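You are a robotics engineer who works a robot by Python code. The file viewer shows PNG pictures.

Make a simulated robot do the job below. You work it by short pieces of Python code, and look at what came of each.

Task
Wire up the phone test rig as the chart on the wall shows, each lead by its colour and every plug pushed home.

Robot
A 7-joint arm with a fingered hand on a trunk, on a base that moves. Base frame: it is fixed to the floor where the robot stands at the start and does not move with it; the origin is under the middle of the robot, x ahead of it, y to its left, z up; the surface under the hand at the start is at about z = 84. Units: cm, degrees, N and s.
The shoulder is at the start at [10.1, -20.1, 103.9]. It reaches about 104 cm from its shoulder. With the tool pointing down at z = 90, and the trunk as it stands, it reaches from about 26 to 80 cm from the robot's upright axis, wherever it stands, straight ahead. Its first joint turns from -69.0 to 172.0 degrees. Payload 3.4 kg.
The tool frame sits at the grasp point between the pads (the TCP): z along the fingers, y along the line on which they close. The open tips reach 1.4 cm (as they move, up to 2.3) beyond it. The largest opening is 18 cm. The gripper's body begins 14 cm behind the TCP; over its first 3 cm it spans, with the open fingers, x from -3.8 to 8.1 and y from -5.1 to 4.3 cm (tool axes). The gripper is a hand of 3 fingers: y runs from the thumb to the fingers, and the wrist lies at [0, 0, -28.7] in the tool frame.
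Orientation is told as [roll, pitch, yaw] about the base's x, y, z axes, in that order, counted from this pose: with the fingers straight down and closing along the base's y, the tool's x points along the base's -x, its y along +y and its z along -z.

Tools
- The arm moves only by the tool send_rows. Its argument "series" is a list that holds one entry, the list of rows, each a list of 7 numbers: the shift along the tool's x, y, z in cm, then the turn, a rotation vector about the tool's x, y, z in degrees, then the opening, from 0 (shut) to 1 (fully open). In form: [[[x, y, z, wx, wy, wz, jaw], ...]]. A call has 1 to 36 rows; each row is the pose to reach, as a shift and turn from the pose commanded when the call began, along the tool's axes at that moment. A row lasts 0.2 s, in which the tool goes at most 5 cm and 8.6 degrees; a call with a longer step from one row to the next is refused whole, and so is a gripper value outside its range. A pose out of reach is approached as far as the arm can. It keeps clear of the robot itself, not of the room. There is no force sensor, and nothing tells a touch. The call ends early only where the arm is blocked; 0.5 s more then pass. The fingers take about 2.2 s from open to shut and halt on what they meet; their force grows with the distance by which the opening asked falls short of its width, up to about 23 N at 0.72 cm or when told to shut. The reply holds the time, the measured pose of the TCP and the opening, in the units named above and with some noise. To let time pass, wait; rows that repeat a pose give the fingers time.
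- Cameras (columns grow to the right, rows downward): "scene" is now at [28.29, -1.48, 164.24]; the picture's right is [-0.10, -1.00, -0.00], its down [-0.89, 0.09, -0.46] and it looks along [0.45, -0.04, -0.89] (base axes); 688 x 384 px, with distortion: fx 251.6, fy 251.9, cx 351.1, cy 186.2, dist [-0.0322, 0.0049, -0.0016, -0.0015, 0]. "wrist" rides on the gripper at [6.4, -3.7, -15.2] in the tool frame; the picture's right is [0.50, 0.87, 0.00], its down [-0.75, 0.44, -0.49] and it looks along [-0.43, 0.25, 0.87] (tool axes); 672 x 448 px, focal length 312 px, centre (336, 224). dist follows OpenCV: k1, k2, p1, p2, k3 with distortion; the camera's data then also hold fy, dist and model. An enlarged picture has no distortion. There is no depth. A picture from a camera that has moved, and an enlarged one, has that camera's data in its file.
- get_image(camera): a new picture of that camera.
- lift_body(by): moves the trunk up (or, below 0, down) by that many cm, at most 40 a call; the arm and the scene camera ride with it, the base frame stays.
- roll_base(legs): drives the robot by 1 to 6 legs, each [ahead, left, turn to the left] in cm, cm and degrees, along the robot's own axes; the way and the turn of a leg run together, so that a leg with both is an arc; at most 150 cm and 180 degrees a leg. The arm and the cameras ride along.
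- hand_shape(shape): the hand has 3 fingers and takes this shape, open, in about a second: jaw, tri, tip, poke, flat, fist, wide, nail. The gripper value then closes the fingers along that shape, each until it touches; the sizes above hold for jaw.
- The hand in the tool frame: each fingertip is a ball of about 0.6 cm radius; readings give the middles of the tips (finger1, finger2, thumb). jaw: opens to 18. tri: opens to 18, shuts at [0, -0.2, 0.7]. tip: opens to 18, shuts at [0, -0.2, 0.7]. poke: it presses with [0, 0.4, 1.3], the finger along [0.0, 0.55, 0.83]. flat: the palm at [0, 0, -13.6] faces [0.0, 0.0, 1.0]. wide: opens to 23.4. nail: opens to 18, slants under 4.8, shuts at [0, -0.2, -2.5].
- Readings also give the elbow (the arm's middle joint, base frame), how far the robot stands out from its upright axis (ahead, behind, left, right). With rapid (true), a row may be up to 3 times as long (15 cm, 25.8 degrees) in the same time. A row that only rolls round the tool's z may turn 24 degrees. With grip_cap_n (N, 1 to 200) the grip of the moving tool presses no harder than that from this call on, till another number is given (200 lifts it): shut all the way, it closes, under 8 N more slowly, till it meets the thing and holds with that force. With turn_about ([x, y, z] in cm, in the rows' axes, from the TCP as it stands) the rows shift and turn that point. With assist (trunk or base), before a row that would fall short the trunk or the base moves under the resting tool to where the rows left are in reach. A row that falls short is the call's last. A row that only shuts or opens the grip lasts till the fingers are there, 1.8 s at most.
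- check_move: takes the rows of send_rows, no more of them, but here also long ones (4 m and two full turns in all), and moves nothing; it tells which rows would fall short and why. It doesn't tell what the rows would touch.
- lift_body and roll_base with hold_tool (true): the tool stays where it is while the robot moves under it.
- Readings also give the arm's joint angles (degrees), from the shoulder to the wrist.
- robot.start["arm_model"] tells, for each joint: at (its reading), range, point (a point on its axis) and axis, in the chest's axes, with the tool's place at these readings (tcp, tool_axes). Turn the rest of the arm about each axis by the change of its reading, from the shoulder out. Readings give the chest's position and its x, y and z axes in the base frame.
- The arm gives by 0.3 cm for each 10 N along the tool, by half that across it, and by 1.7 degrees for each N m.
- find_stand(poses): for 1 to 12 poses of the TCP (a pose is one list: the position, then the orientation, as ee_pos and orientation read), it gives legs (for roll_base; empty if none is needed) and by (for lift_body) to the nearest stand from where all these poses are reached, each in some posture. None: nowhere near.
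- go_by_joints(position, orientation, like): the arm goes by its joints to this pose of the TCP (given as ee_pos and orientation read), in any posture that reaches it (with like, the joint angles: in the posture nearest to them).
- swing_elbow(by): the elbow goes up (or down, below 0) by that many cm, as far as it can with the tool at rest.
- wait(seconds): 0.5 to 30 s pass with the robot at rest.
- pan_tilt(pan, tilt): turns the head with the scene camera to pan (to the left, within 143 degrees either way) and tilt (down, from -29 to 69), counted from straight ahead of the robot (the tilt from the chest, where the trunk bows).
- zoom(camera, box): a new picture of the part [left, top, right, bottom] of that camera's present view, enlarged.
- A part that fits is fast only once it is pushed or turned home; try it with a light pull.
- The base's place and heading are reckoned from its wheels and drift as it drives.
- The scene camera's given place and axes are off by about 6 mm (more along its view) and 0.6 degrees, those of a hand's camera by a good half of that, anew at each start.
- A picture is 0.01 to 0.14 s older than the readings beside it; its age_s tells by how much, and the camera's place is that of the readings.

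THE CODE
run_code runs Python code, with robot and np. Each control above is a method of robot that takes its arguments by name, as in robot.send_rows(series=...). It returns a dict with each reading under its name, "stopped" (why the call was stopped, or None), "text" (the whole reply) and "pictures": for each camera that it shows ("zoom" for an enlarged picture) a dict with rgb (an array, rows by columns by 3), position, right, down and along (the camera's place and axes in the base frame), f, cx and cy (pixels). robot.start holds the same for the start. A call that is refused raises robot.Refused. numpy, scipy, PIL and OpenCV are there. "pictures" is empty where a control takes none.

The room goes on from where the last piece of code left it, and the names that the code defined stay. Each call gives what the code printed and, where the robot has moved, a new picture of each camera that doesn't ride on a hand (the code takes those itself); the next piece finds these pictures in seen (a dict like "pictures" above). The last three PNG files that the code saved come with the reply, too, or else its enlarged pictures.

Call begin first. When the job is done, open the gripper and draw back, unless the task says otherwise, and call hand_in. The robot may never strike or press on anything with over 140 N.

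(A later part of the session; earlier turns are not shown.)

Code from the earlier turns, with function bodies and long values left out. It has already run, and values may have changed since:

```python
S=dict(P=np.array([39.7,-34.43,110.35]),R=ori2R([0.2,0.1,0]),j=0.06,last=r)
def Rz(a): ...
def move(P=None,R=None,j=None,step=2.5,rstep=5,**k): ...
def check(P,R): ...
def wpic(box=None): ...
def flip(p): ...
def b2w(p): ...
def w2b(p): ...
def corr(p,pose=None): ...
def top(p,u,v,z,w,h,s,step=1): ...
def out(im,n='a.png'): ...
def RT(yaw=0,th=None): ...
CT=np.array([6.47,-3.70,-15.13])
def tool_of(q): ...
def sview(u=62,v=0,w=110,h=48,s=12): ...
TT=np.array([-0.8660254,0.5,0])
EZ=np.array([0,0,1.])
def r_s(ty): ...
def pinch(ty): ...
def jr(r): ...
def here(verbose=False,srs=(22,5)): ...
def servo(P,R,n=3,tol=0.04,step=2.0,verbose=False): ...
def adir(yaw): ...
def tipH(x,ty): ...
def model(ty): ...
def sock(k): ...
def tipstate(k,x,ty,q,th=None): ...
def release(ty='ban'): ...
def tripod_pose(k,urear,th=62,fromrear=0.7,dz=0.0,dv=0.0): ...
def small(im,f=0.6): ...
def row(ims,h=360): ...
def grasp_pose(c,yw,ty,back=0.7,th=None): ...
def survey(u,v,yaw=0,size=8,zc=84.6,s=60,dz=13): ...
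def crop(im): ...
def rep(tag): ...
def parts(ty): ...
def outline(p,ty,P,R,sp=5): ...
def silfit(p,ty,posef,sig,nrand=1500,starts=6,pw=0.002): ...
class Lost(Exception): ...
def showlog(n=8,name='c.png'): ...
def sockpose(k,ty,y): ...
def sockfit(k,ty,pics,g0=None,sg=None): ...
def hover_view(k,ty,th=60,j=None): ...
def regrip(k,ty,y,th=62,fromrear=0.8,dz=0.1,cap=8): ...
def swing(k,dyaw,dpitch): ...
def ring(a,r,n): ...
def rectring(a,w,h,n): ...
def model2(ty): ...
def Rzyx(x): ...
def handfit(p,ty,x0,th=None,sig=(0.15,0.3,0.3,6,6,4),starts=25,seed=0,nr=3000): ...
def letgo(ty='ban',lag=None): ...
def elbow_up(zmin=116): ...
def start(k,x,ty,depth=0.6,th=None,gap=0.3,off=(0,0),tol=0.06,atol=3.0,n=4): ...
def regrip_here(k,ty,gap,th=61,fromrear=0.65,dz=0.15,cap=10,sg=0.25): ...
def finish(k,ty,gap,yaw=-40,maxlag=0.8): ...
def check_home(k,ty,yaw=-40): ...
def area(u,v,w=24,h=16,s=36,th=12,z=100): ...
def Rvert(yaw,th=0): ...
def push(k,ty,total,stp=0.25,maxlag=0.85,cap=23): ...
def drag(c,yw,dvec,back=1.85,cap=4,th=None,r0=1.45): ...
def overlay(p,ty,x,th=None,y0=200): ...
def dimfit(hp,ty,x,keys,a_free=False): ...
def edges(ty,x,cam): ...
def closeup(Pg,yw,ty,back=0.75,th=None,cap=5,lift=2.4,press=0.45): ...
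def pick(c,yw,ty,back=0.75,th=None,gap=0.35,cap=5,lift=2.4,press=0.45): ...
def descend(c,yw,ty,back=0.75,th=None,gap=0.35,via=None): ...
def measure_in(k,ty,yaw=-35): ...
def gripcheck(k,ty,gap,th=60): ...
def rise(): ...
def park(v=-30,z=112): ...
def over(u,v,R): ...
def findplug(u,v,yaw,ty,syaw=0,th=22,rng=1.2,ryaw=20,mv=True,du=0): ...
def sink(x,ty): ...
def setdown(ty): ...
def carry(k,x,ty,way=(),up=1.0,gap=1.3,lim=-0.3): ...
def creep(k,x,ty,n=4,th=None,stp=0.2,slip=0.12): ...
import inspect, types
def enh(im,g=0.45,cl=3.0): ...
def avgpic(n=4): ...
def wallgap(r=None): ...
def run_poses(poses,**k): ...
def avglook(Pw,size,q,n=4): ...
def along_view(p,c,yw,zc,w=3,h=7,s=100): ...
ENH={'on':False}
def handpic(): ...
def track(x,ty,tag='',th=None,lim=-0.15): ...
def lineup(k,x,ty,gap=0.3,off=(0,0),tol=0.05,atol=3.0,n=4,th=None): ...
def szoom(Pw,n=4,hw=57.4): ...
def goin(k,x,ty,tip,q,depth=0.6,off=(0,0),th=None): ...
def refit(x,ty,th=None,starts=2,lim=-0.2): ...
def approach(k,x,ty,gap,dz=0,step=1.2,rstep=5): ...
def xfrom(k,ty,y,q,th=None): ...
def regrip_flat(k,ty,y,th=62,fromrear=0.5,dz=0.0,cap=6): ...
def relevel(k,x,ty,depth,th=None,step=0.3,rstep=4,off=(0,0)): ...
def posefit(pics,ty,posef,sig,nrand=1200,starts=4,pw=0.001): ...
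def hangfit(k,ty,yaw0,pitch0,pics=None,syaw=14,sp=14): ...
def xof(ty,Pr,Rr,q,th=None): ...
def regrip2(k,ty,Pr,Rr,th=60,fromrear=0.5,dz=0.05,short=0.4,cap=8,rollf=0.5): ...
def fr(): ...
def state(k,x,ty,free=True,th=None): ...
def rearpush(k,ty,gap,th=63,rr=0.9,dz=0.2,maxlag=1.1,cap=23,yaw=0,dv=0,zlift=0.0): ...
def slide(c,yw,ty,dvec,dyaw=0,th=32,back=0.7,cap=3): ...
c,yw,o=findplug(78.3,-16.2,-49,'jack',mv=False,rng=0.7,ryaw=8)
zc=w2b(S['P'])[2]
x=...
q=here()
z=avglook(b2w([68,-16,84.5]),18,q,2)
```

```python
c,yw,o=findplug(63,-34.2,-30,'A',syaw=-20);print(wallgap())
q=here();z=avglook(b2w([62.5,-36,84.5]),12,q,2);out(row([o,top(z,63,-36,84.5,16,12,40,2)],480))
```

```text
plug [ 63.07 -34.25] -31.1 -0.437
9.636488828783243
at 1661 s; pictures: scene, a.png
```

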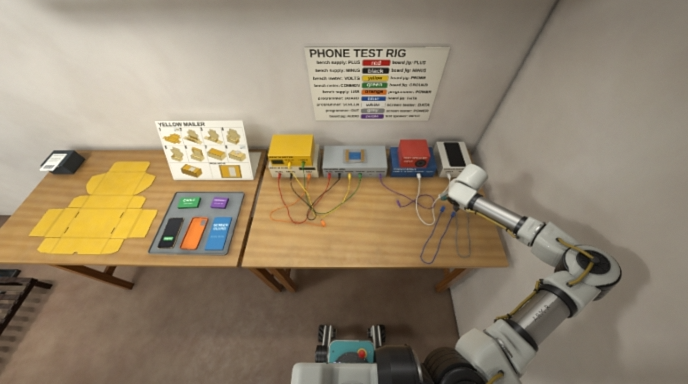

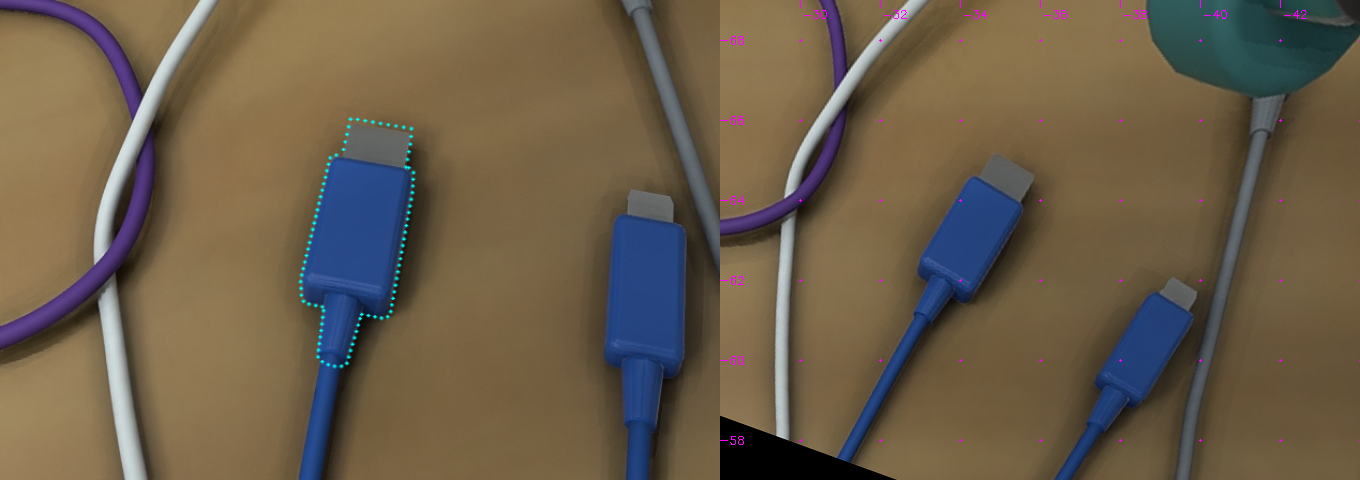

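```python
x,o2=pick(c,yw,'A',cap=8,lift=2.6);print(sink(x,'A'))
zc=w2b(S['P'])[2]
move(b2w([64,-26,zc]),RT(-12),step=1.3,rstep=5);move(b2w([68,-20.5,zc]),RT(0),step=1.3,rstep=5);x=track(x,'A');move(b2w([75,-19.3,zc]),step=1.3);x=track(x,'A')
if sink(x,'A')<-0.4: setdown('A')
approach('pB',x,'A',0.7)
x,hp,tip,q=lineup('pB',x,'A',gap=0.4,n=2,atol=1.8,tol=0.06);o1=overlay(hp,'A',x)
out(row([o2,o1],560))
```

```text
open [-0.   -0.02  0.04 -0.59 -0.08 -0.66] -0.5
closed [-0.03 -0.02 -0.22] [[1.04, 0.9, 0.69], [-0.12, 0.07, 0.34], [-0.07, -1.17, 0.53]] 1.67
lifted 1675.7 x [-0.57 -0.01 -1.3   0.09 -0.54 -0.65] -0.375 [[1.14, 0.72, 0.68], [-0.79, 0.39, 0.59], [0.01, -1.47, 0.7]] 1.8
-0.23832384975245358
 1679.5 [ 0.04 -1.32 -0.81  0.62 -2.98] -0.367 sink -0.25 1.68
 1682.0 [ 0.03 -1.29 -0.3  -0.35 -0.24] -0.362 sink -0.23 1.77
al 1683.1 [-0.71 -0.03  0.1 ] [-0.34  0.1  -0.18] [ 0.04 -1.3  -0.42 -0.28 -0.4 ] -0.36
al 1683.8 [-0.37 -0.05 -0.08] [-0.13 -0.02  0.35] [ 0.03 -1.3  -0.19 -0.39  0.16] -0.36
al 1684.1 [-0.38 -0.05 -0.08] [-0.21  0.02  0.15] [ 0.03 -1.3  -0.27 -0.38 -0.05] -0.36
at 1684 s; pictures: scene, a.png
```

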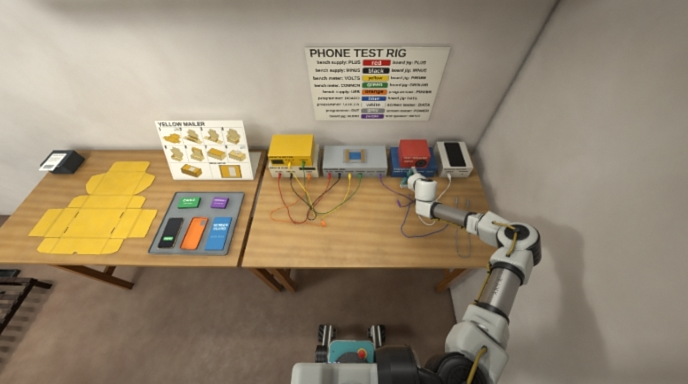

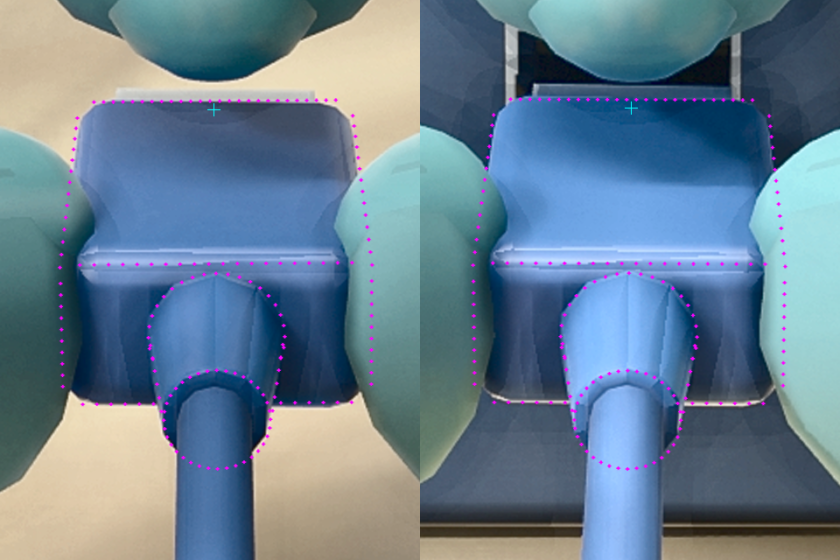

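```python
def feed(k,x,ty,tip,ang,depth=0.45,stp=0.13,n=9,zoff=0.0,slip=0.1):
    z0=x[2];ims=[];e0=None
    for i in range(n):
        if tip[0]<0.08: dv=np.clip((np.array([0,zoff])-tip[1:])*0.8,-.1,.1);s_=stp if (np.abs(tip[1:]-[0,zoff]).max()<0.05 or tip[0]<-0.2) else 0.03
        else: dv=np.clip(np.radians(ang[:2])*2.0,-.1,.1);s_=stp*1.2
        move(S['P']+b2w([s_,*dv]));x,hp,f_=refit(x,ty,lim=-0.15);q=here();tip,ang=tipstate(k,x,ty,q);e=w2b(S['P']-tool_of(q)[0])
        if e0 is None: e0=e
        print(S['last']['clock'],'tip',tip,'ang',ang,'x',x[1:],round(f_,2),'lag',round(e[0]-e0[0],2),fr());ims.append(overlay(hp,ty,x))
        if tip[0]>depth or x[2]<z0-slip or e[0]-e0[0]>0.45: break
    return x,tip,ang,ims
x,tip,ang,ims=feed('pB',x,'A',tip,np.zeros(3));out(row(ims[-3:],500))
```

```text
1684.7 tip [-0.31  0.03 -0.02] ang [-0.32  0.1   0.17] x [ 0.03 -1.3  -0.39 -0.29 -0.03] -0.35 lag 0.0 [1.39 0.88 1.47]
1685.1 tip [-0.19  0.04  0.06] ang [-0.16  0.06  0.07] x [ 0.03 -1.3  -0.22 -0.36 -0.13] -0.36 lag 0.01 [1.39 0.88 1.47]
1685.9 tip [-0.14  0.04  0.08] ang [1.18 1.9  0.76] x [ 0.03 -1.32  1.11  1.47  0.58] -0.37 lag -0.01 [1.33 0.88 1.47]
1686.1 tip [-0.14  0.03  0.07] ang [ 0.75  1.86 -0.03] x [ 0.03 -1.32  0.69  1.45 -0.22] -0.37 lag 0.02 [1.33 0.88 1.47]
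1686.7 tip [-0.06  0.01  0.06] ang [ 2.24  3.68 -0.96] x [ 0.01 -1.36  2.19  3.29 -1.15] -0.38 lag -0.04 [1.5  0.88 1.47]
1687.0 tip [-0.06  0.    0.06] ang [ 0.7  3.2 -4.6] x [ 0.1  -1.32  0.64  2.8  -4.79] -0.35 lag -0.01 [1.44 0.88 1.21]
1687.5 tip [-0.03  0.    0.06] ang [ 1.22  4.69 -3.8 ] x [ 0.07 -1.36  1.17  4.31 -3.98] -0.36 lag -0.01 [1.53 0.88 1.35]
1688.2 tip [-0.01 -0.01  0.08] ang [ 0.04  4.41 -2.77] x [ 0.12 -1.28 -0.03  4.02 -2.97] -0.33 lag -0.0 [1.36 0.7  1.28]
1689.1 tip [ 0.03 -0.03  0.12] ang [ 0.06  6.81 -4.76] x [ 0.08 -1.32  0.    6.43 -4.96] -0.34 lag -0.02 [1.36 0.61 1.28]
at 1689 s; pictures: scene, a.png
```

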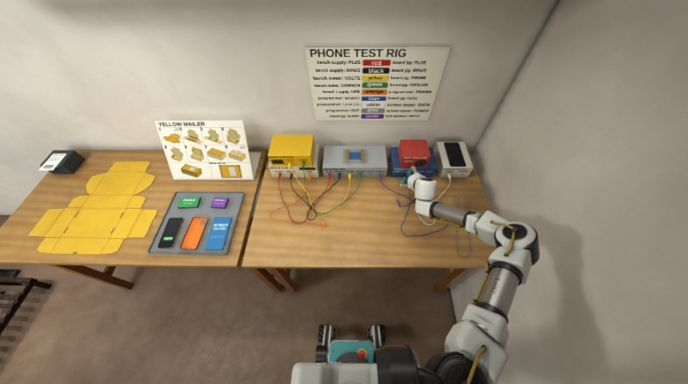

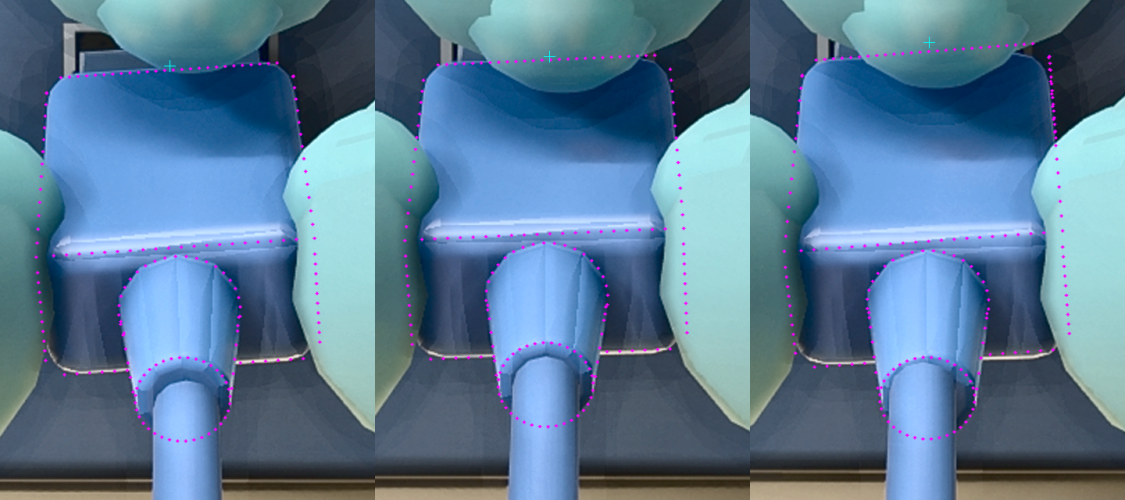

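```python
x[0]+=0.2;x[2]-=0.06
x,tip,ang,o0=state('pB',x,'A',False)
move(S['P']+b2w([0.02,np.radians(ang[0])*2.9,np.radians(ang[1])*3.0]));x,tip,ang,o1=state('pB',x,'A',False)
move(S['P']+b2w([0.1,np.radians(ang[0])*2.5,np.radians(ang[1])*2.5]));x,tip,ang,o2=state('pB',x,'A',False)
x,tip,ang,ims=feed('pB',x,'A',tip,ang,depth=0.62,n=3);out(row([o0,o1,o2]+ims[-1:],500))
```

```text
1689.1 tip [ 0.23 -0.04  0.02] ang [ 0.02  6.76 -4.62] x [-0.37  0.08 -1.41 -0.04  6.37 -4.82] -0.35 cmd-true [ 0.02  0.37 -0.06] [1.36 0.61 1.28]
1689.9 tip [ 0.3  -0.04  0.07] ang [-0.89  0.61 -0.87] x [-0.37  0.11 -1.29 -0.98  0.25 -1.08] -0.28 cmd-true [-0.01  0.34 -0.  ] [1.4  0.24 1.28]
1690.8 tip [ 0.38 -0.01 -0.03] ang [2.83 1.43 0.2 ] x [-0.37 -0.01 -1.45  2.75  1.07  0.01] -0.37 cmd-true [0.01 0.38 0.  ] [1.46 0.92 1.4 ]
1691.4 tip [ 0.43 -0.26  0.09] ang [-2.59 -1.23 -0.37] x [-0.01 -1.29 -2.67 -1.55 -0.58] -0.23 lag 0.0 [1.35 0.13 1.32]
1691.9 tip [ 0.48 -0.3   0.06] ang [-3.98 -0.79 -1.17] x [ 0.05 -1.3  -4.09 -1.1  -1.38] -0.26 lag 0.1 [1.35 0.13 1.32]
1692.4 tip [ 0.61 -0.38  0.11] ang [-3.61  0.3  -2.47] x [ 0.01 -1.33 -3.79  0.04 -2.72] -0.27 lag 0.13 [1.4  0.13 1.32]
at 1692 s; pictures: scene, a.png
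```

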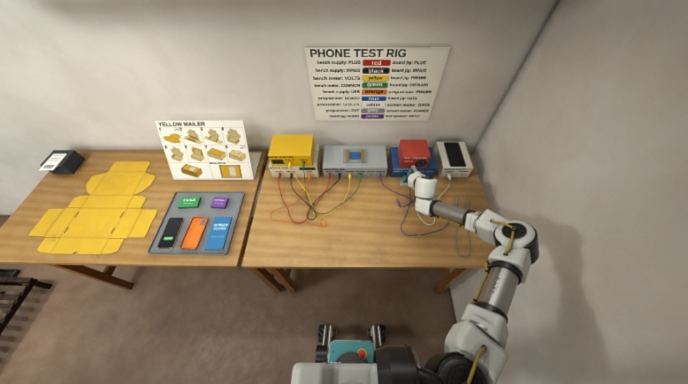

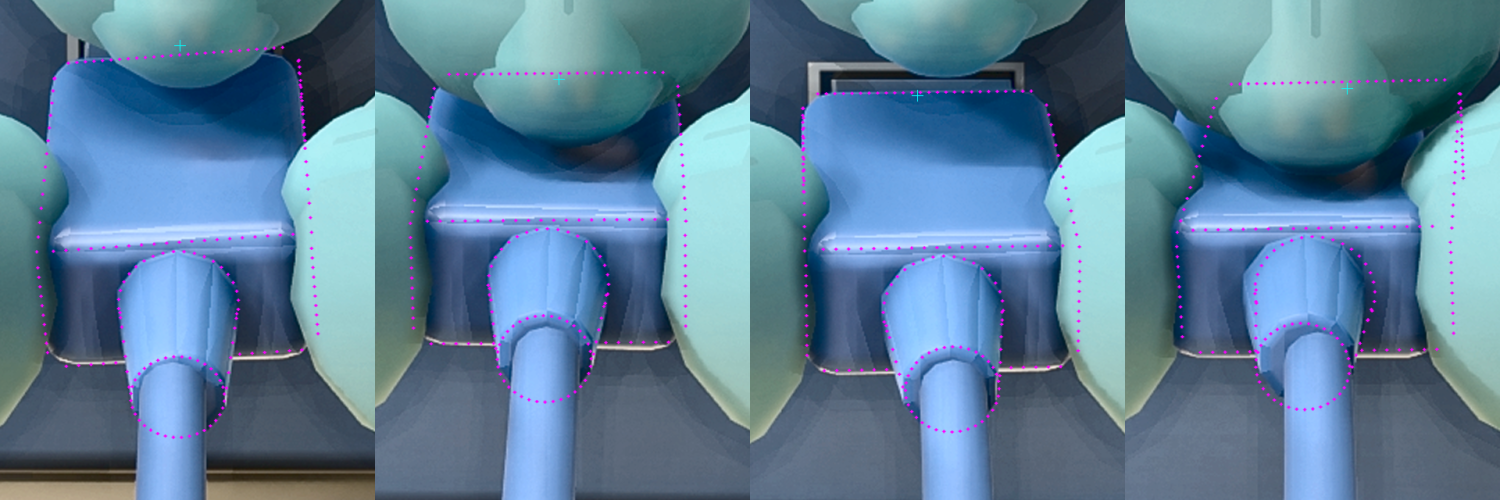

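```python
move(S['P']+b2w([-0.08,0.1,0]));move(j=jr(r_s('A')+0.3),grip_cap_n=5);S['last']=robot.wait(seconds=0.5);hp=handpic()
move(S['P']+b2w([-0.7,0,1.5]),step=0.5);move(S['P']+b2w([-1,0,3]),step=1.2)
y,os_=measure_in('pB','A',yaw=-30)
out(row([hp['rgb'][:,130:540]]+[enh(o,0.7,1.5) for o in os_],448))
```

```text
in socket: gap,yaw,pitch [ 0.5   2.16 -0.94] -0.418
at 1703 s; pictures: scene, a.png
```

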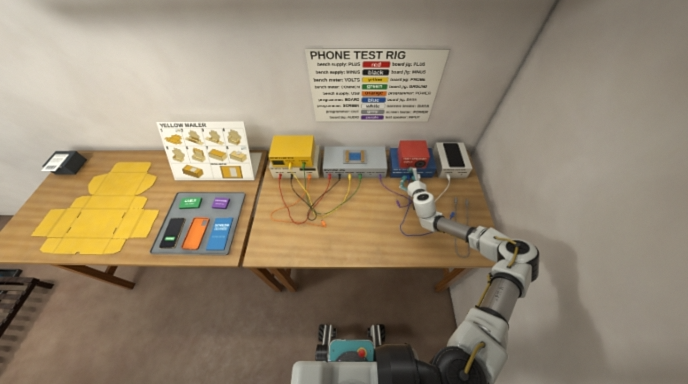

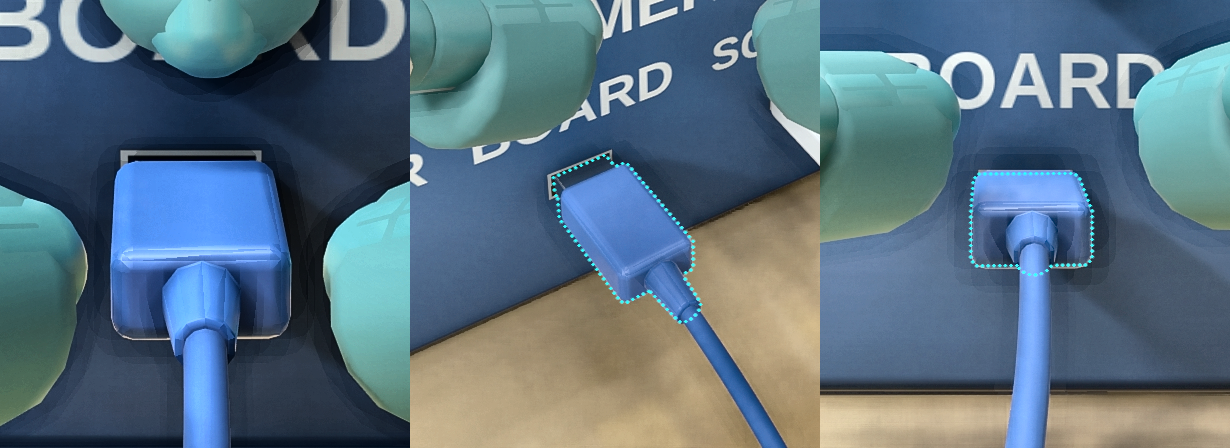

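```python
def homeflat(k,ty,y,yaw=-30):
    Pr,Rr=sockpose(k,ty,y);rel=w2b(Pr+Rr@[-0.5,0,0]-sock(k))
    rearpush(k,ty,y[0],dv=rel[1]*0.6,dz=0.2+rel[2]*0.6,zlift=-rel[2]*0.6);g,o=check_home(k,ty,yaw);out(enh(o,0.7,1.5));showlog(10);return g
homeflat('pB','A',y)
```

```text
[[0.83, 0.54, 0.67], [-0.83, 0.48, 0.68], [-0.02, -1.0, 0.71]] 0.75
rearpush tot 0.67 [(0.11, 0.11), (0.18, 0.26), (0.25, 0.41), (0.34, 0.54), (0.65, 0.45), (0.71, 0.61), (0.76, 0.78), (0.77, 0.99)] [ 0.06 -0.11] [[0.96, 0.51, 0.64], [-0.83, 0.48, 0.68], [-0.04, -0.96, 0.73]]
pB gap 0.01 0.43
at 1723 s; pictures: scene, a.png, c.png
```

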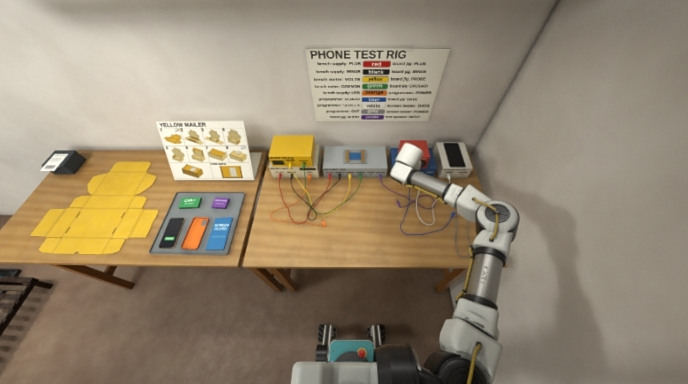

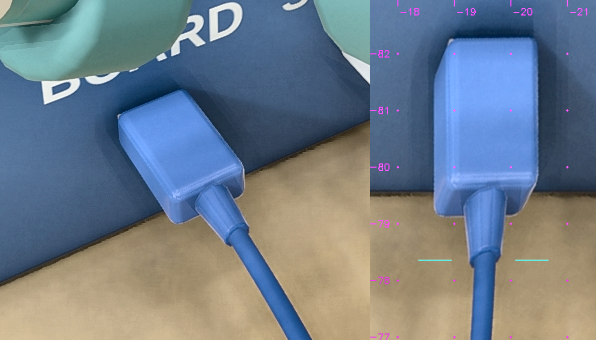

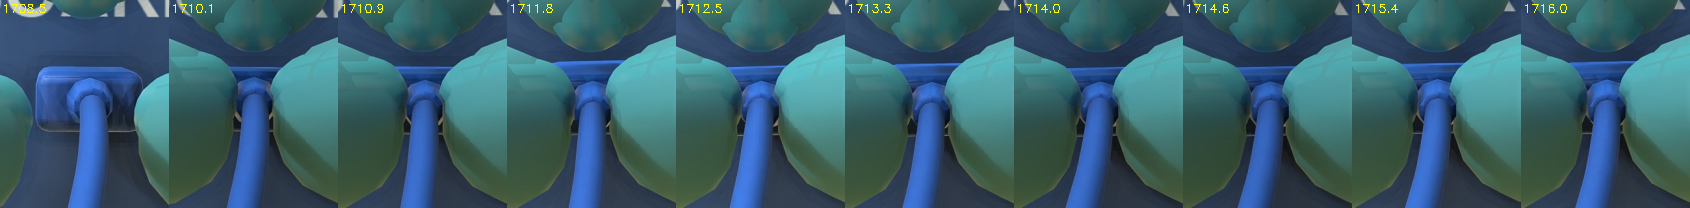

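```python
move(b2w([74,-20,98]),RT(-20,30),step=2.5,rstep=6)
c,yw,o=findplug(60.3,-38.6,-32,'C',syaw=-20,du=2);print(wallgap())
q=here();z=avglook(b2w([60,-38,84.5]),10,q,2);out(row([sview(u=60,v=-15,w=66,h=48,s=12),top(z,60.5,-38,84.5,12,10,45,1)],576))
```

```text
plug [ 60.29 -38.65] -32.6 -0.453
8.53754452744981
at 1729 s; pictures: scene, a.png
```

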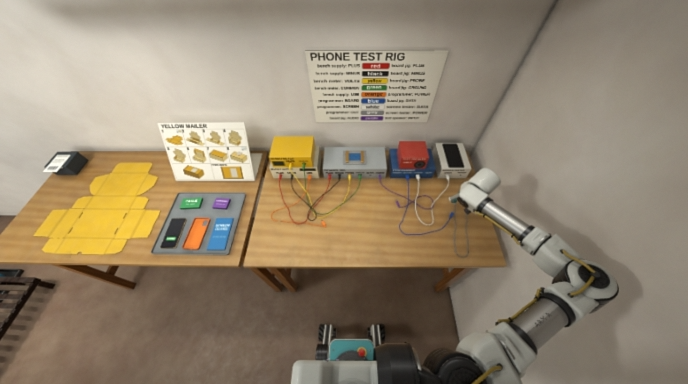

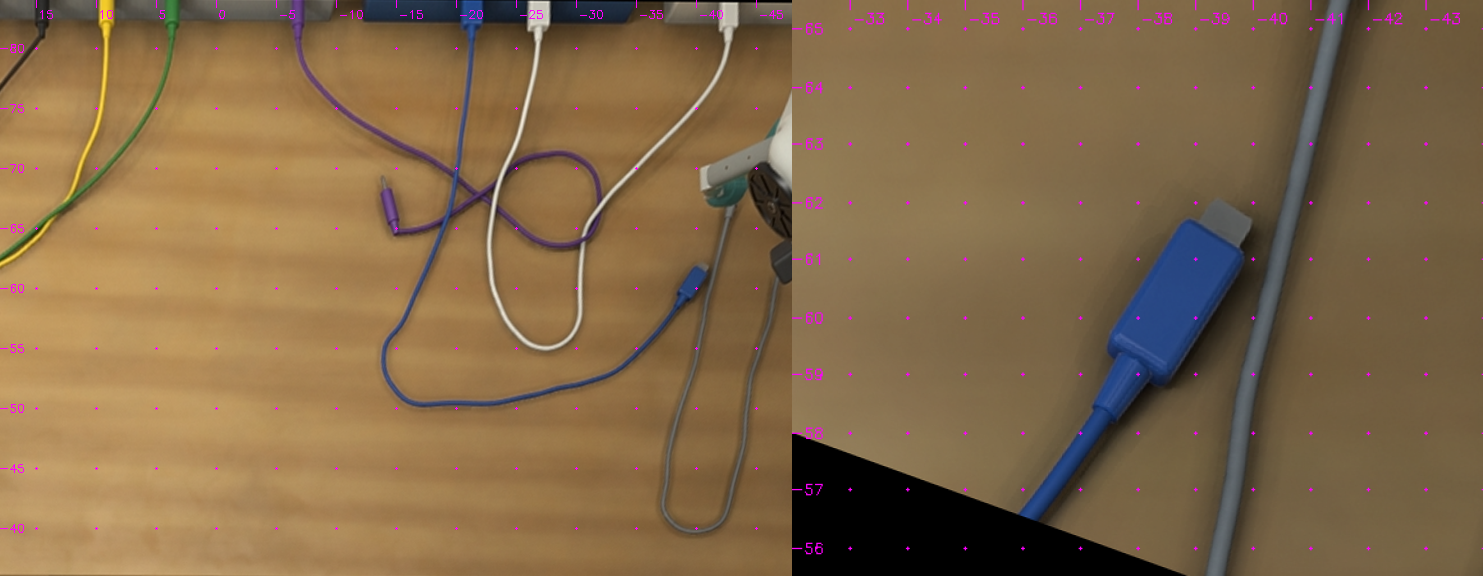

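```python
drag(c,yw,(-2.5,2.8));print(wallgap())
c,yw,o=findplug(c[0]-2.5,c[1]+2.8,yw,'C',syaw=-20,du=2,rng=1.5,ryaw=25);print(wallgap());out(o);showlog(3)
```

```text
WALL gap 6.9 [9.04, -47.82, 125.06]
[[0.59, 0.53, 0.78], [-0.32, 0.25, 0.71], [0.03, -0.55, 0.7]] 0.02
7.336488828783246
WALL gap 6.8 [7.89, -47.91, 125.8]
plug [ 58.43 -37.3 ] -50.5 -0.437
7.937544527449816
at 1744 s; pictures: scene, a.png, c.png
```

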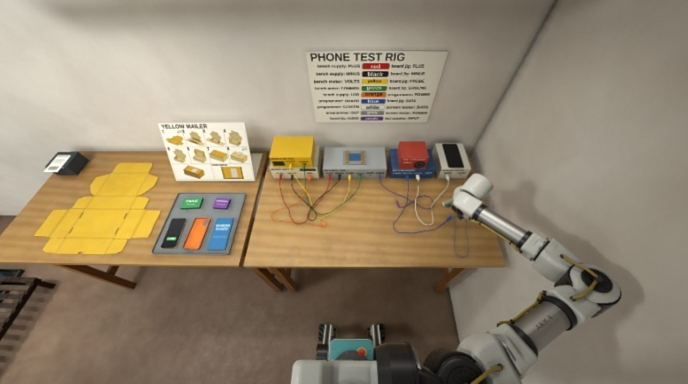

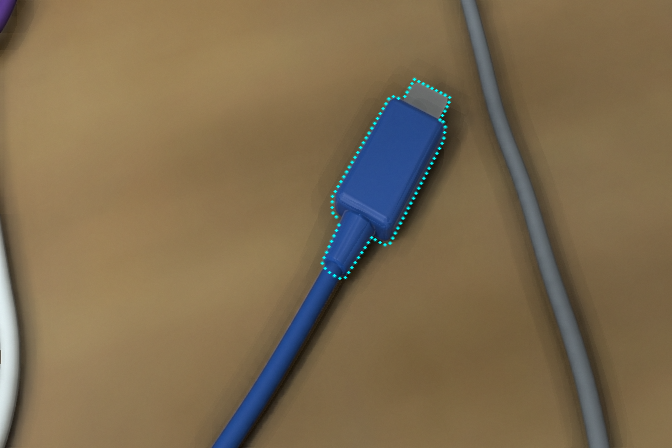

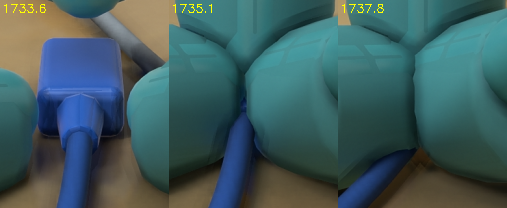

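```python
for w_ in ((46,-22),(45,-10),(52,-1)): print(check(b2w([*w_,87.2]),RT(0))[:160].replace('\n',' | '))
x,o2=pick(c,yw,'C',cap=3.5,lift=1.6);print(sink(x,'C'),wallgap())
zc=w2b(S['P'])[2]
for w_,yw_ in (((51,-31),-35),((46,-21),-20),((46,-9),0),((55,0),5),((66,1.0),0)):
    move(b2w([*w_,zc]),RT(yw_),step=1.6,rstep=5)
    if not S['ok']: break
    x=track(x,'C',str(w_))
    if sink(x,'C')<-0.42: setdown('C')
showlog(6)
```

```text
every row is in reach | fingertips at the last pose, as now bent (base frame): [[43.4, -25.3, 86.2], [45.0, -26.9, 88.0], [43.1, -28.2, 86.2]]
every row is in reach | fingertips at the last pose, as now bent (base frame): [[43.7, -13.3, 86.3], [45.3, -14.9, 88.0], [43.4, -16.1, 86.2]]
every row is in reach | fingertips at the last pose, as now bent (base frame): [[51.6, -5.1, 86.3], [53.2, -6.6, 88.0], [51.3, -7.9, 86.2]]
open [-0.    0.03  0.17 -0.51  0.18 -0.05] -0.433
closed [-0.13 -0.09 -0.26] [[1.1, 0.81, 0.65], [-0.72, 0.37, 0.58], [0.06, -1.18, 0.49]] 1.76
lifted 1758.0 x [-0.5   0.01 -1.29 -0.34  0.17  1.81] -0.35 [[1.07, 0.58, 0.63], [-0.72, 0.37, 0.58], [0.03, -1.27, 0.56]] 1.68
-0.27975438349924575 10.536488828783241
(51, -31) 1759.7 [-0.01 -1.34 -1.57 -0.27 -1.98] -0.356 sink -0.33 1.61
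(46, -21) 1761.6 [ 0.   -1.34  0.71 -0.07 -0.77] -0.352 sink -0.33 1.32
(46, -9) 1763.9 [ 0.07 -1.28 -0.87 -0.57  0.34] -0.363 sink -0.29 1.25
(55, 0) 1766.4 [ 0.04 -1.28 -1.26 -0.48 -0.56] -0.377 sink -0.28 1.55
(66, 1.0) 1768.3 [ 0.03 -1.28 -1.46 -0.4   2.01] -0.32 sink -0.28 1.55
at 1768 s; pictures: scene, c.png
```

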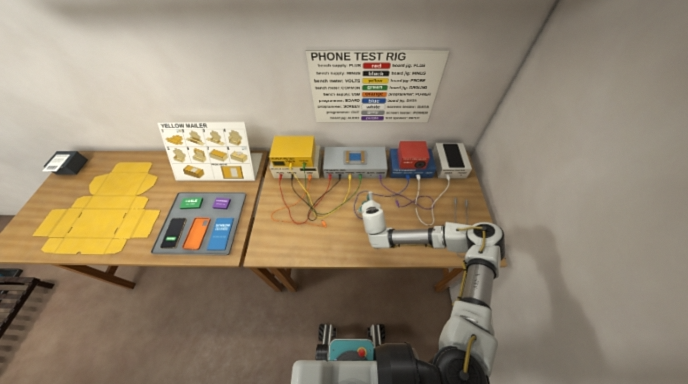

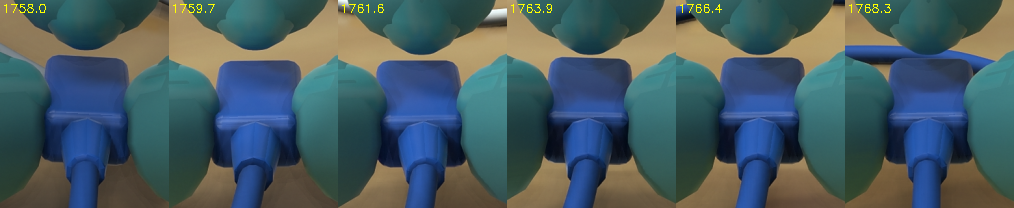

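```python
out(row([sview(u=62,v=-8,w=50,h=44,s=14),flip(corr(wpic()))['rgb']],560));print(S['last']['clock'])
```

```text
1768.3
at 1768 s; pictures: a.png
```

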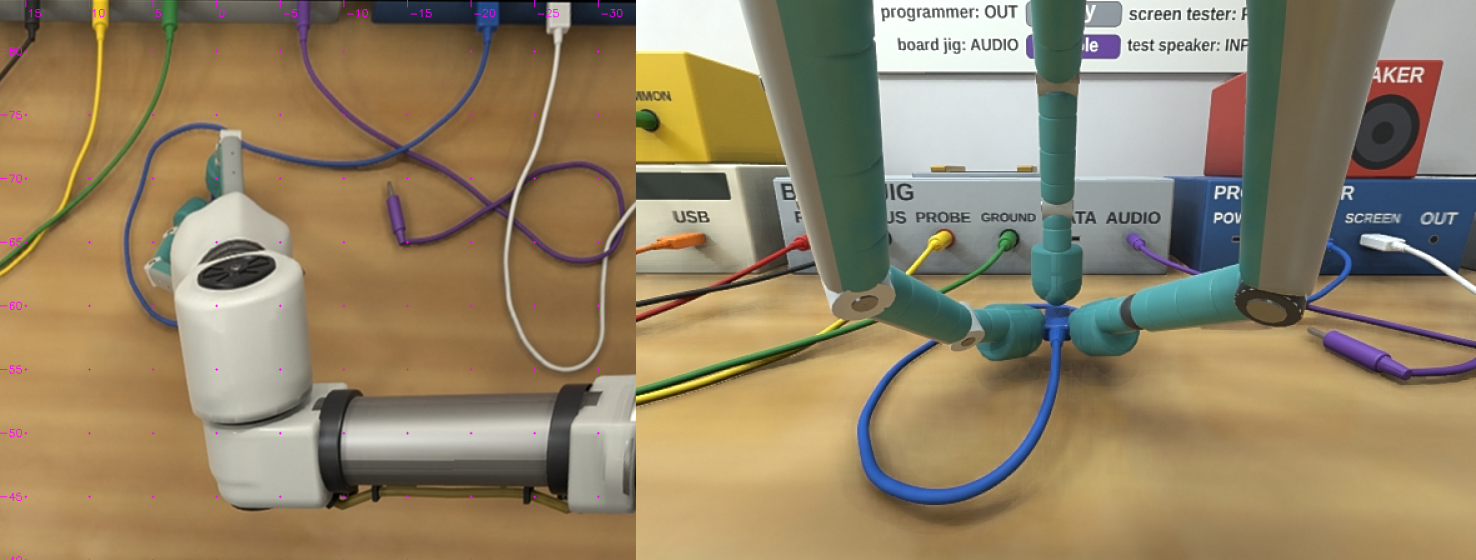

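```python
x[0]+=0.12;x[2]-=0.036
move(b2w([68,0.5,88.9]),step=1.2);move(b2w([75,-0.3,88.7]),step=1.4);x=track(x,'C')
if sink(x,'C')<-0.45: setdown('C')
approach('jD',x,'C',0.5)
x,hp,tip,q=lineup('jD',x,'C',gap=0.3,n=1,atol=2.2,tol=0.06);o1=overlay(hp,'C',x)
def feed(k,x,ty,tip,ang,depth=0.45,stp=0.13,n=9,zoff=0.0,slip=0.12):
    z0=x[2];p0=x[3:5].copy();ims=[];e0=None;inn=tip[0]>0.05
    for i in range(n):
        inn=inn or tip[0]>0.03
        if not inn: dv=np.clip((np.array([0,zoff])-tip[1:])*0.7,-.1,.1);s_=stp if (np.abs(tip[1:]-[0,zoff]).max()<0.07 or tip[0]<-0.25) else 0.05
        else: dv=np.clip(np.radians(ang[:2])*2.0,-.12,.12);s_=stp*1.2
        move(S['P']+b2w([s_,*dv]));x,hp,f_=refit(x,ty,lim=-0.15);q=here();tip,ang=tipstate(k,x,ty,q);e=w2b(S['P']-tool_of(q)[0])
        if e0 is None: e0=e
        if tip[0]>-0.2 and np.abs(x[3:5]-p0).max()>1.6: inn=True
        print(S['last']['clock'],'tip',tip,'ang',ang,'x',x[1:],round(f_,2),'lag',round(e[0]-e0[0],2),fr(),inn);ims.append(overlay(hp,ty,x))
        if tip[0]>depth or x[2]<z0-slip or e[0]-e0[0]>0.45: break
    return x,tip,ang,ims
x,tip,ang,ims=feed('jD',x,'C',tip,np.zeros(3),depth=0.42,n=8);out(row([o1]+ims[-3:],500))
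```

```text
1771.1 [-0.03 -1.39  1.77 -1.1   0.89] -0.355 sink -0.4 1.49
al 1772.2 [-0.49 -0.12  0.  ] [-0.91  0.41  0.22] [-0.04 -1.4   0.86 -0.86  0.94] -0.34
al 1772.7 [-0.28 -0.05  0.  ] [-1.13  0.36  0.1 ] [-0.05 -1.4   0.64 -1.03  0.81] -0.33
1773.4 tip [-0.1  -0.02  0.02] ang [-1.56 -1.19 -1.47] x [ 0.   -1.38  0.23 -2.65 -0.74] -0.33 lag 0.0 [1.31 0.81 1.34] True
1774.1 tip [-0.01  0.07  0.01] ang [ 0.56  1.21 -1.08] x [ 0.02 -1.4   2.31 -0.16 -0.32] -0.35 lag 0.06 [1.31 0.81 1.34] True
1774.6 tip [ 0.12  0.13 -0.  ] ang [ 0.13  0.28 -1.34] x [ 0.02 -1.41  1.9  -1.07 -0.61] -0.34 lag 0.09 [1.23 0.81 1.34] True
1775.4 tip [ 0.22 -0.11 -0.01] ang [-1.92 -1.24  0.32] x [-0.03 -1.37 -0.13 -2.59  1.01] -0.31 lag 0.14 [1.25 0.6  1.34] True
1776.2 tip [ 0.52 -0.12 -0.1 ] ang [-1.64 -4.6  -1.38] x [-0.06 -1.22  0.21 -6.02 -0.68] -0.24 lag -0.01 [1.   0.56 1.01] True
at 1776 s; pictures: scene, a.png
```

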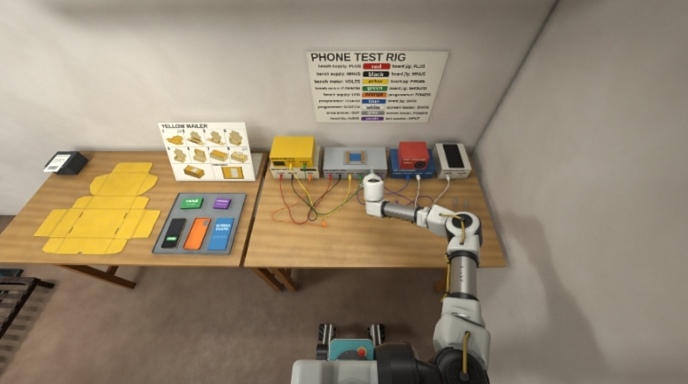

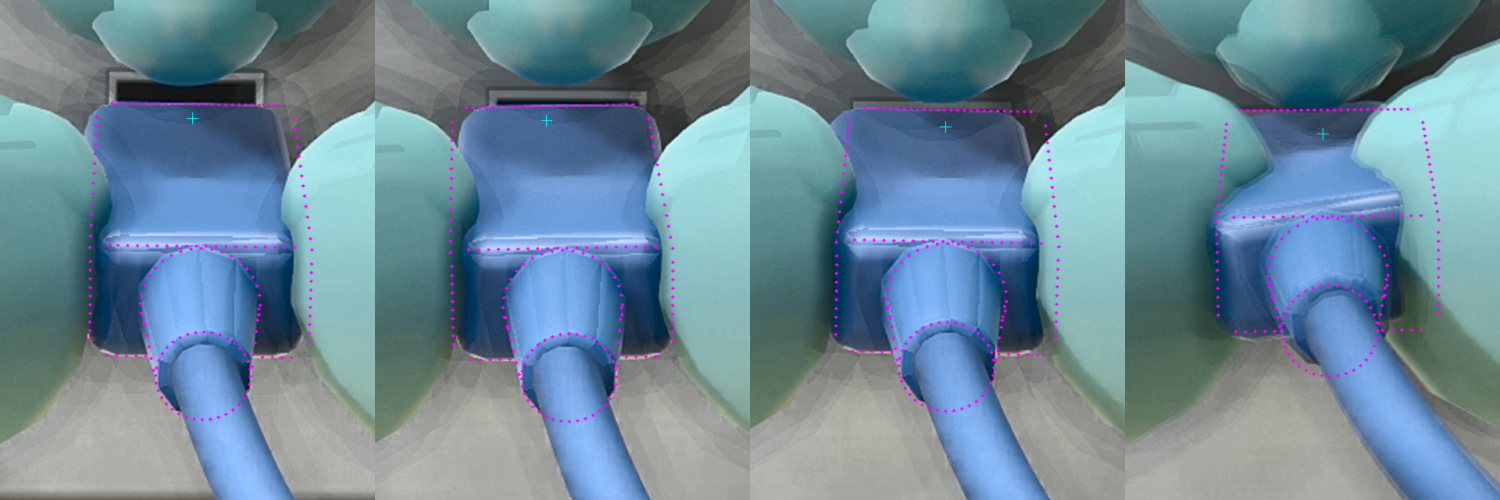

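```python
ENH['on']=False
handpic();move(j=jr(r_s('C')+0.45),grip_cap_n=5);S['last']=robot.wait(seconds=0.5);hp=handpic()
move(S['P']+b2w([-0.3,0,1.5]),step=0.5);move(S['P']+b2w([-1,0,3]),step=1.2)
zz,im=inspect('jD',yaw=-20);out(row([enh(hp['rgb'][:,130:540],.7,1.5),enh(flip(zz)['rgb'],.7,1.5),im],448));showlog(3)
```

```text
at 1783 s; pictures: scene, a.png, c.png
```

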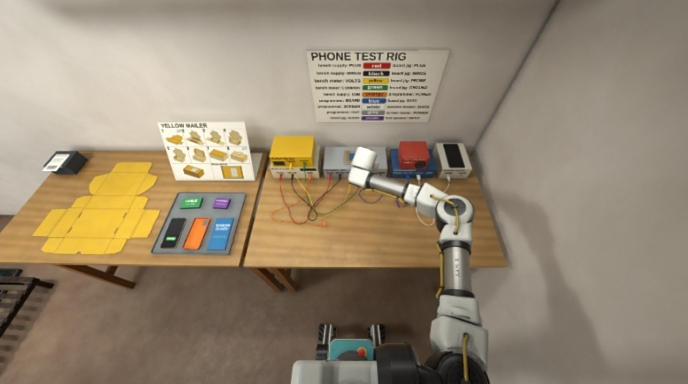

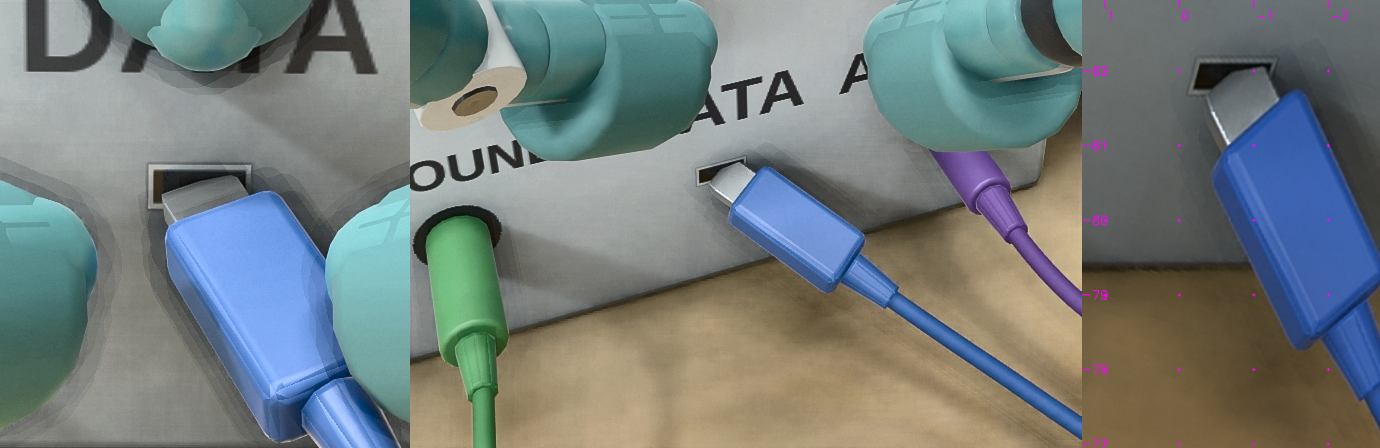

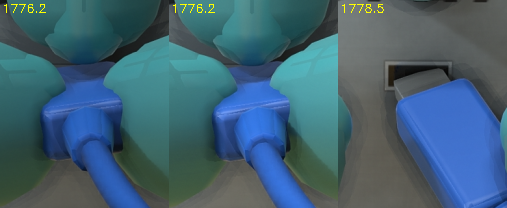

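```python
move(b2w([72,-3,99]),RT(0,18),step=2.5,rstep=6);S['last']=robot.wait(seconds=0.5)
q=here();z=avglook(b2w([72,-3,84.5]),22,q,2);out(top(z,73,-4,84.8,26,20,36,2))
```

```text
at 1785 s; pictures: scene, a.png
```

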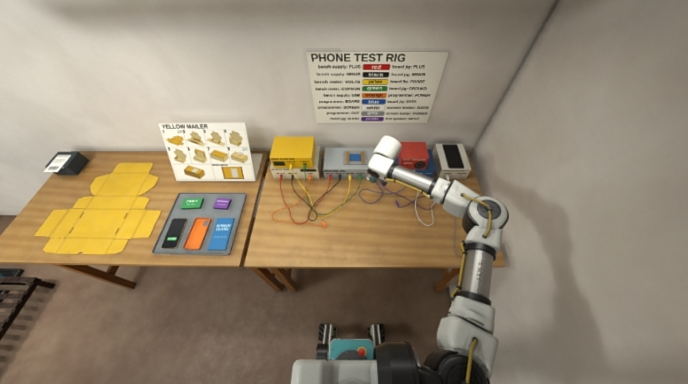

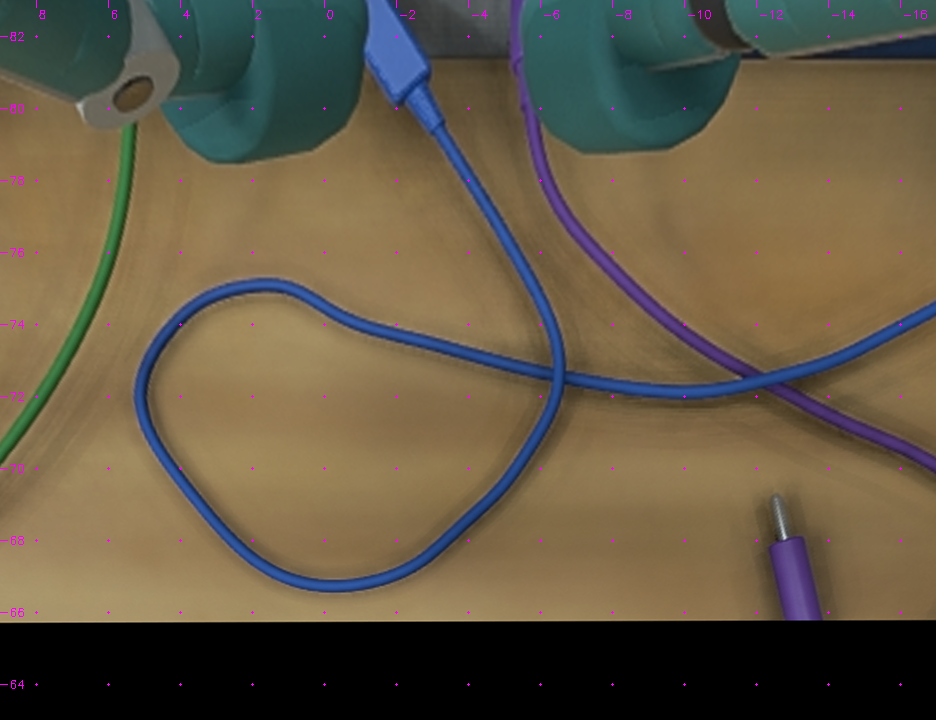

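```python
def sweep(pts,th=22,yaw=0,zb=84.78,step=0.7):
    R=RT(yaw,th);o=-R@(0.7*EZ-0.3*TT);P=b2w([*pts[0],zb])+o
    move(P+[0,0,5],R,j=0,grip_cap_n=3,rstep=7);move(P+[0,0,1.5],step=1.5);servo(P+[0,0,1.5],R,n=1);move(S['P']-[0,0,1.5],step=0.6)
    for a,b in zip(pts[:-1],pts[1:]): move(S['P']+b2w([b[0]-a[0],b[1]-a[1],0]),step=step)
    S['last']=robot.wait(seconds=0.5);w=flip(corr(wpic([186,100,486,300])))['rgb'];move(S['P']+[0,0,4],step=1.2);return w
w=sweep([(69.6,-7.6),(69.9,0.8)])
move(b2w([72,-3,99]),RT(0,18),j=jr(2.0),step=2.5,rstep=6);S['last']=robot.wait(seconds=0.5)
q=here();z=avglook(b2w([72,-3,84.5]),22,q,2);out(row([w,top(z,74,-2,84.8,26,18,30,2)],540))
```

```text
at 1797 s; pictures: scene, a.png
```

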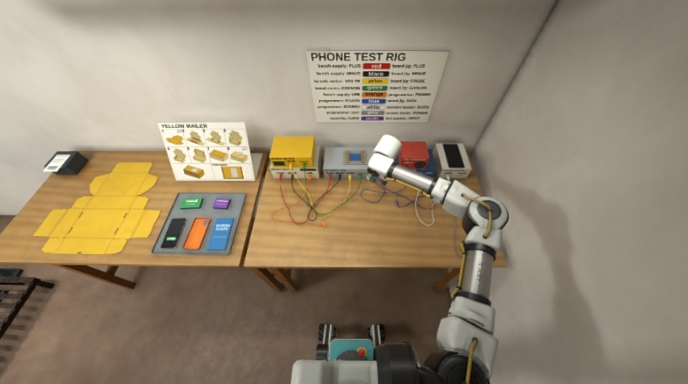

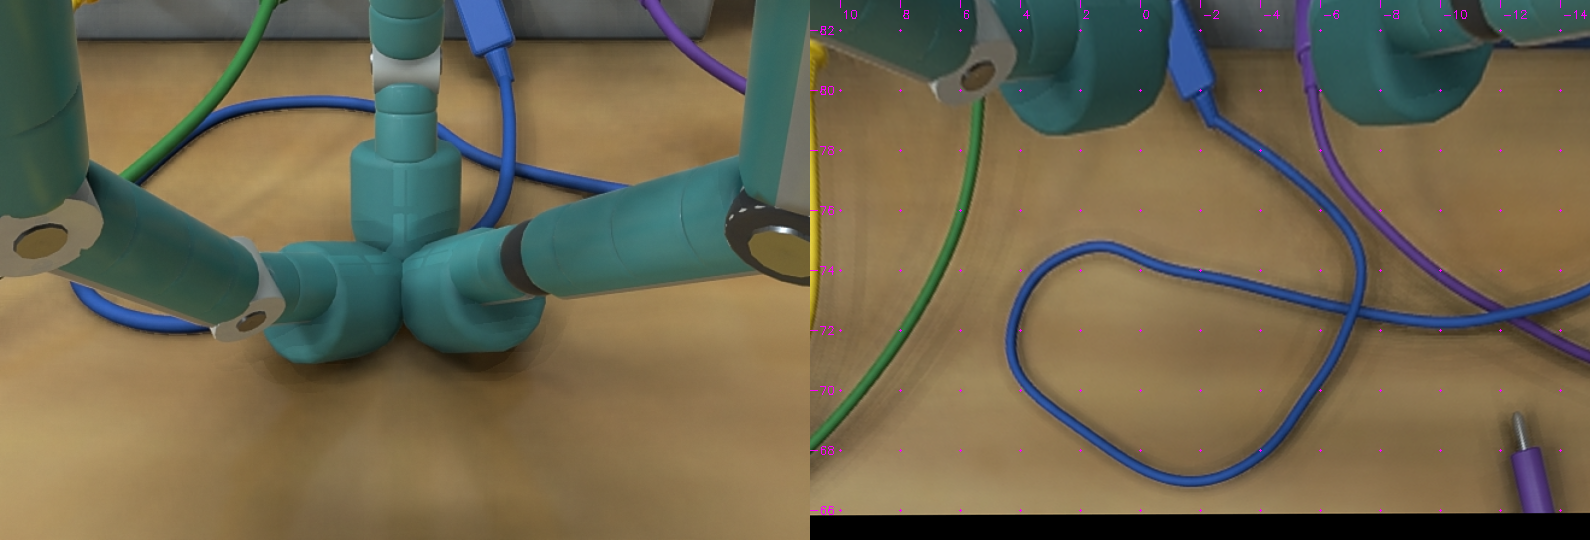

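```python
(Pr,Rr),os_=hangfit('jD','C',17,26);out(row([enh(o,.7,1.5) for o in os_],448));print(w2b(Pr))
def finger_pts(P,R,r):
    o={}
    for nm,rad in (('L',np.array([0.866,0.5,0])),('T',np.array([-0.866,0.5,0])),('R',np.array([0,-1.,0]))):
        o[nm]=np.array([w2b(P+R@(rad*(r+dr)+[0,0,z_])) for dr,z_ in ((0,0.7),(0.5,-0.2),(1.8,-2.0),(4.3,-6.0))])
    return o
for hy in (17,8,0):
    R=RT(hy,60);P=Pr+Rr@[0.5,0,0.05]-R@pinch('C');f=finger_pts(P,R,1.85);print(hy,'R',f['R'].round(1).tolist(),'L',f['L'][2:].round(1).tolist(),'cam z',(P+R@CT)[2].round(1))
```

```text
hang: tip [-0.1   0.07 -0.02] ypr [ 36.86  44.69 -27.01] -0.51
[80.   -2.02 84.76]
17 R [[80.6, -3.4, 85.0], [79.9, -4.0, 85.2], [78.4, -5.7, 85.5], [75.1, -8.9, 86.5]] L [[76.6, 0.4, 85.5], [72.0, 1.2, 86.5]] cam z 87.2
8 R [[80.4, -3.4, 85.0], [79.5, -4.0, 85.2], [77.8, -5.3, 85.5], [74.1, -8.0, 86.5]] L [[76.9, 0.9, 85.5], [72.6, 2.5, 86.5]] cam z 87.2
0 R [[80.1, -3.4, 85.0], [79.2, -3.8, 85.2], [77.4, -5.0, 85.5], [73.3, -7.1, 86.5]] L [[77.4, 1.4, 85.5], [73.3, 3.5, 86.5]] cam z 87.2
at 1802 s; pictures: scene, a.png
```

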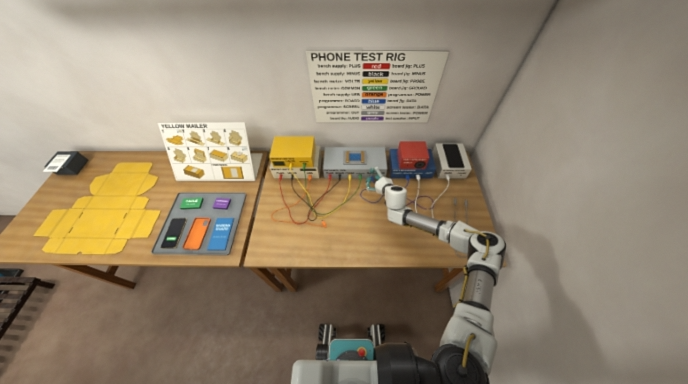

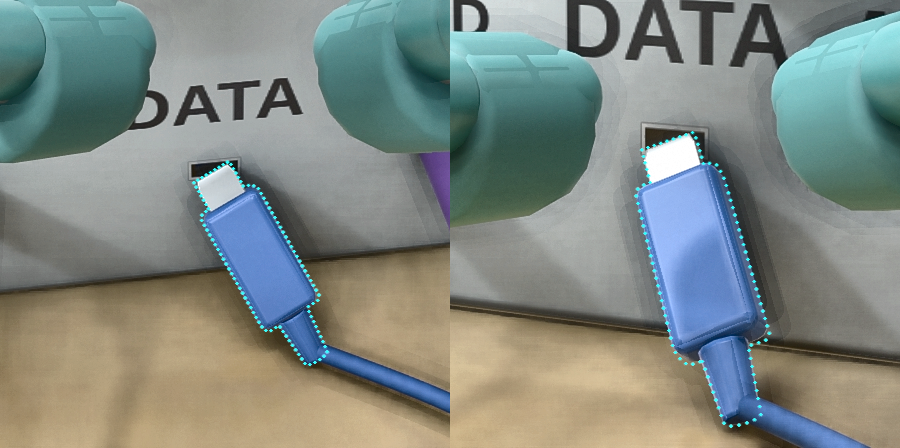

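```python
move(S['P']+b2w([-2,0,4]),step=1.5)
w=sweep([(69.8,-8.2),(69,-1.5),(63.5,1.0)])
move(b2w([71,-2,99]),RT(0,15),j=jr(2.0),step=2.5,rstep=6);S['last']=robot.wait(seconds=0.5)
q=here();z=avglook(b2w([72,-3,84.5]),22,q,2);out(row([w,top(z,73,-2,84.5,26,18,30,2)],540))
```

```text
at 1818 s; pictures: scene, a.png
```

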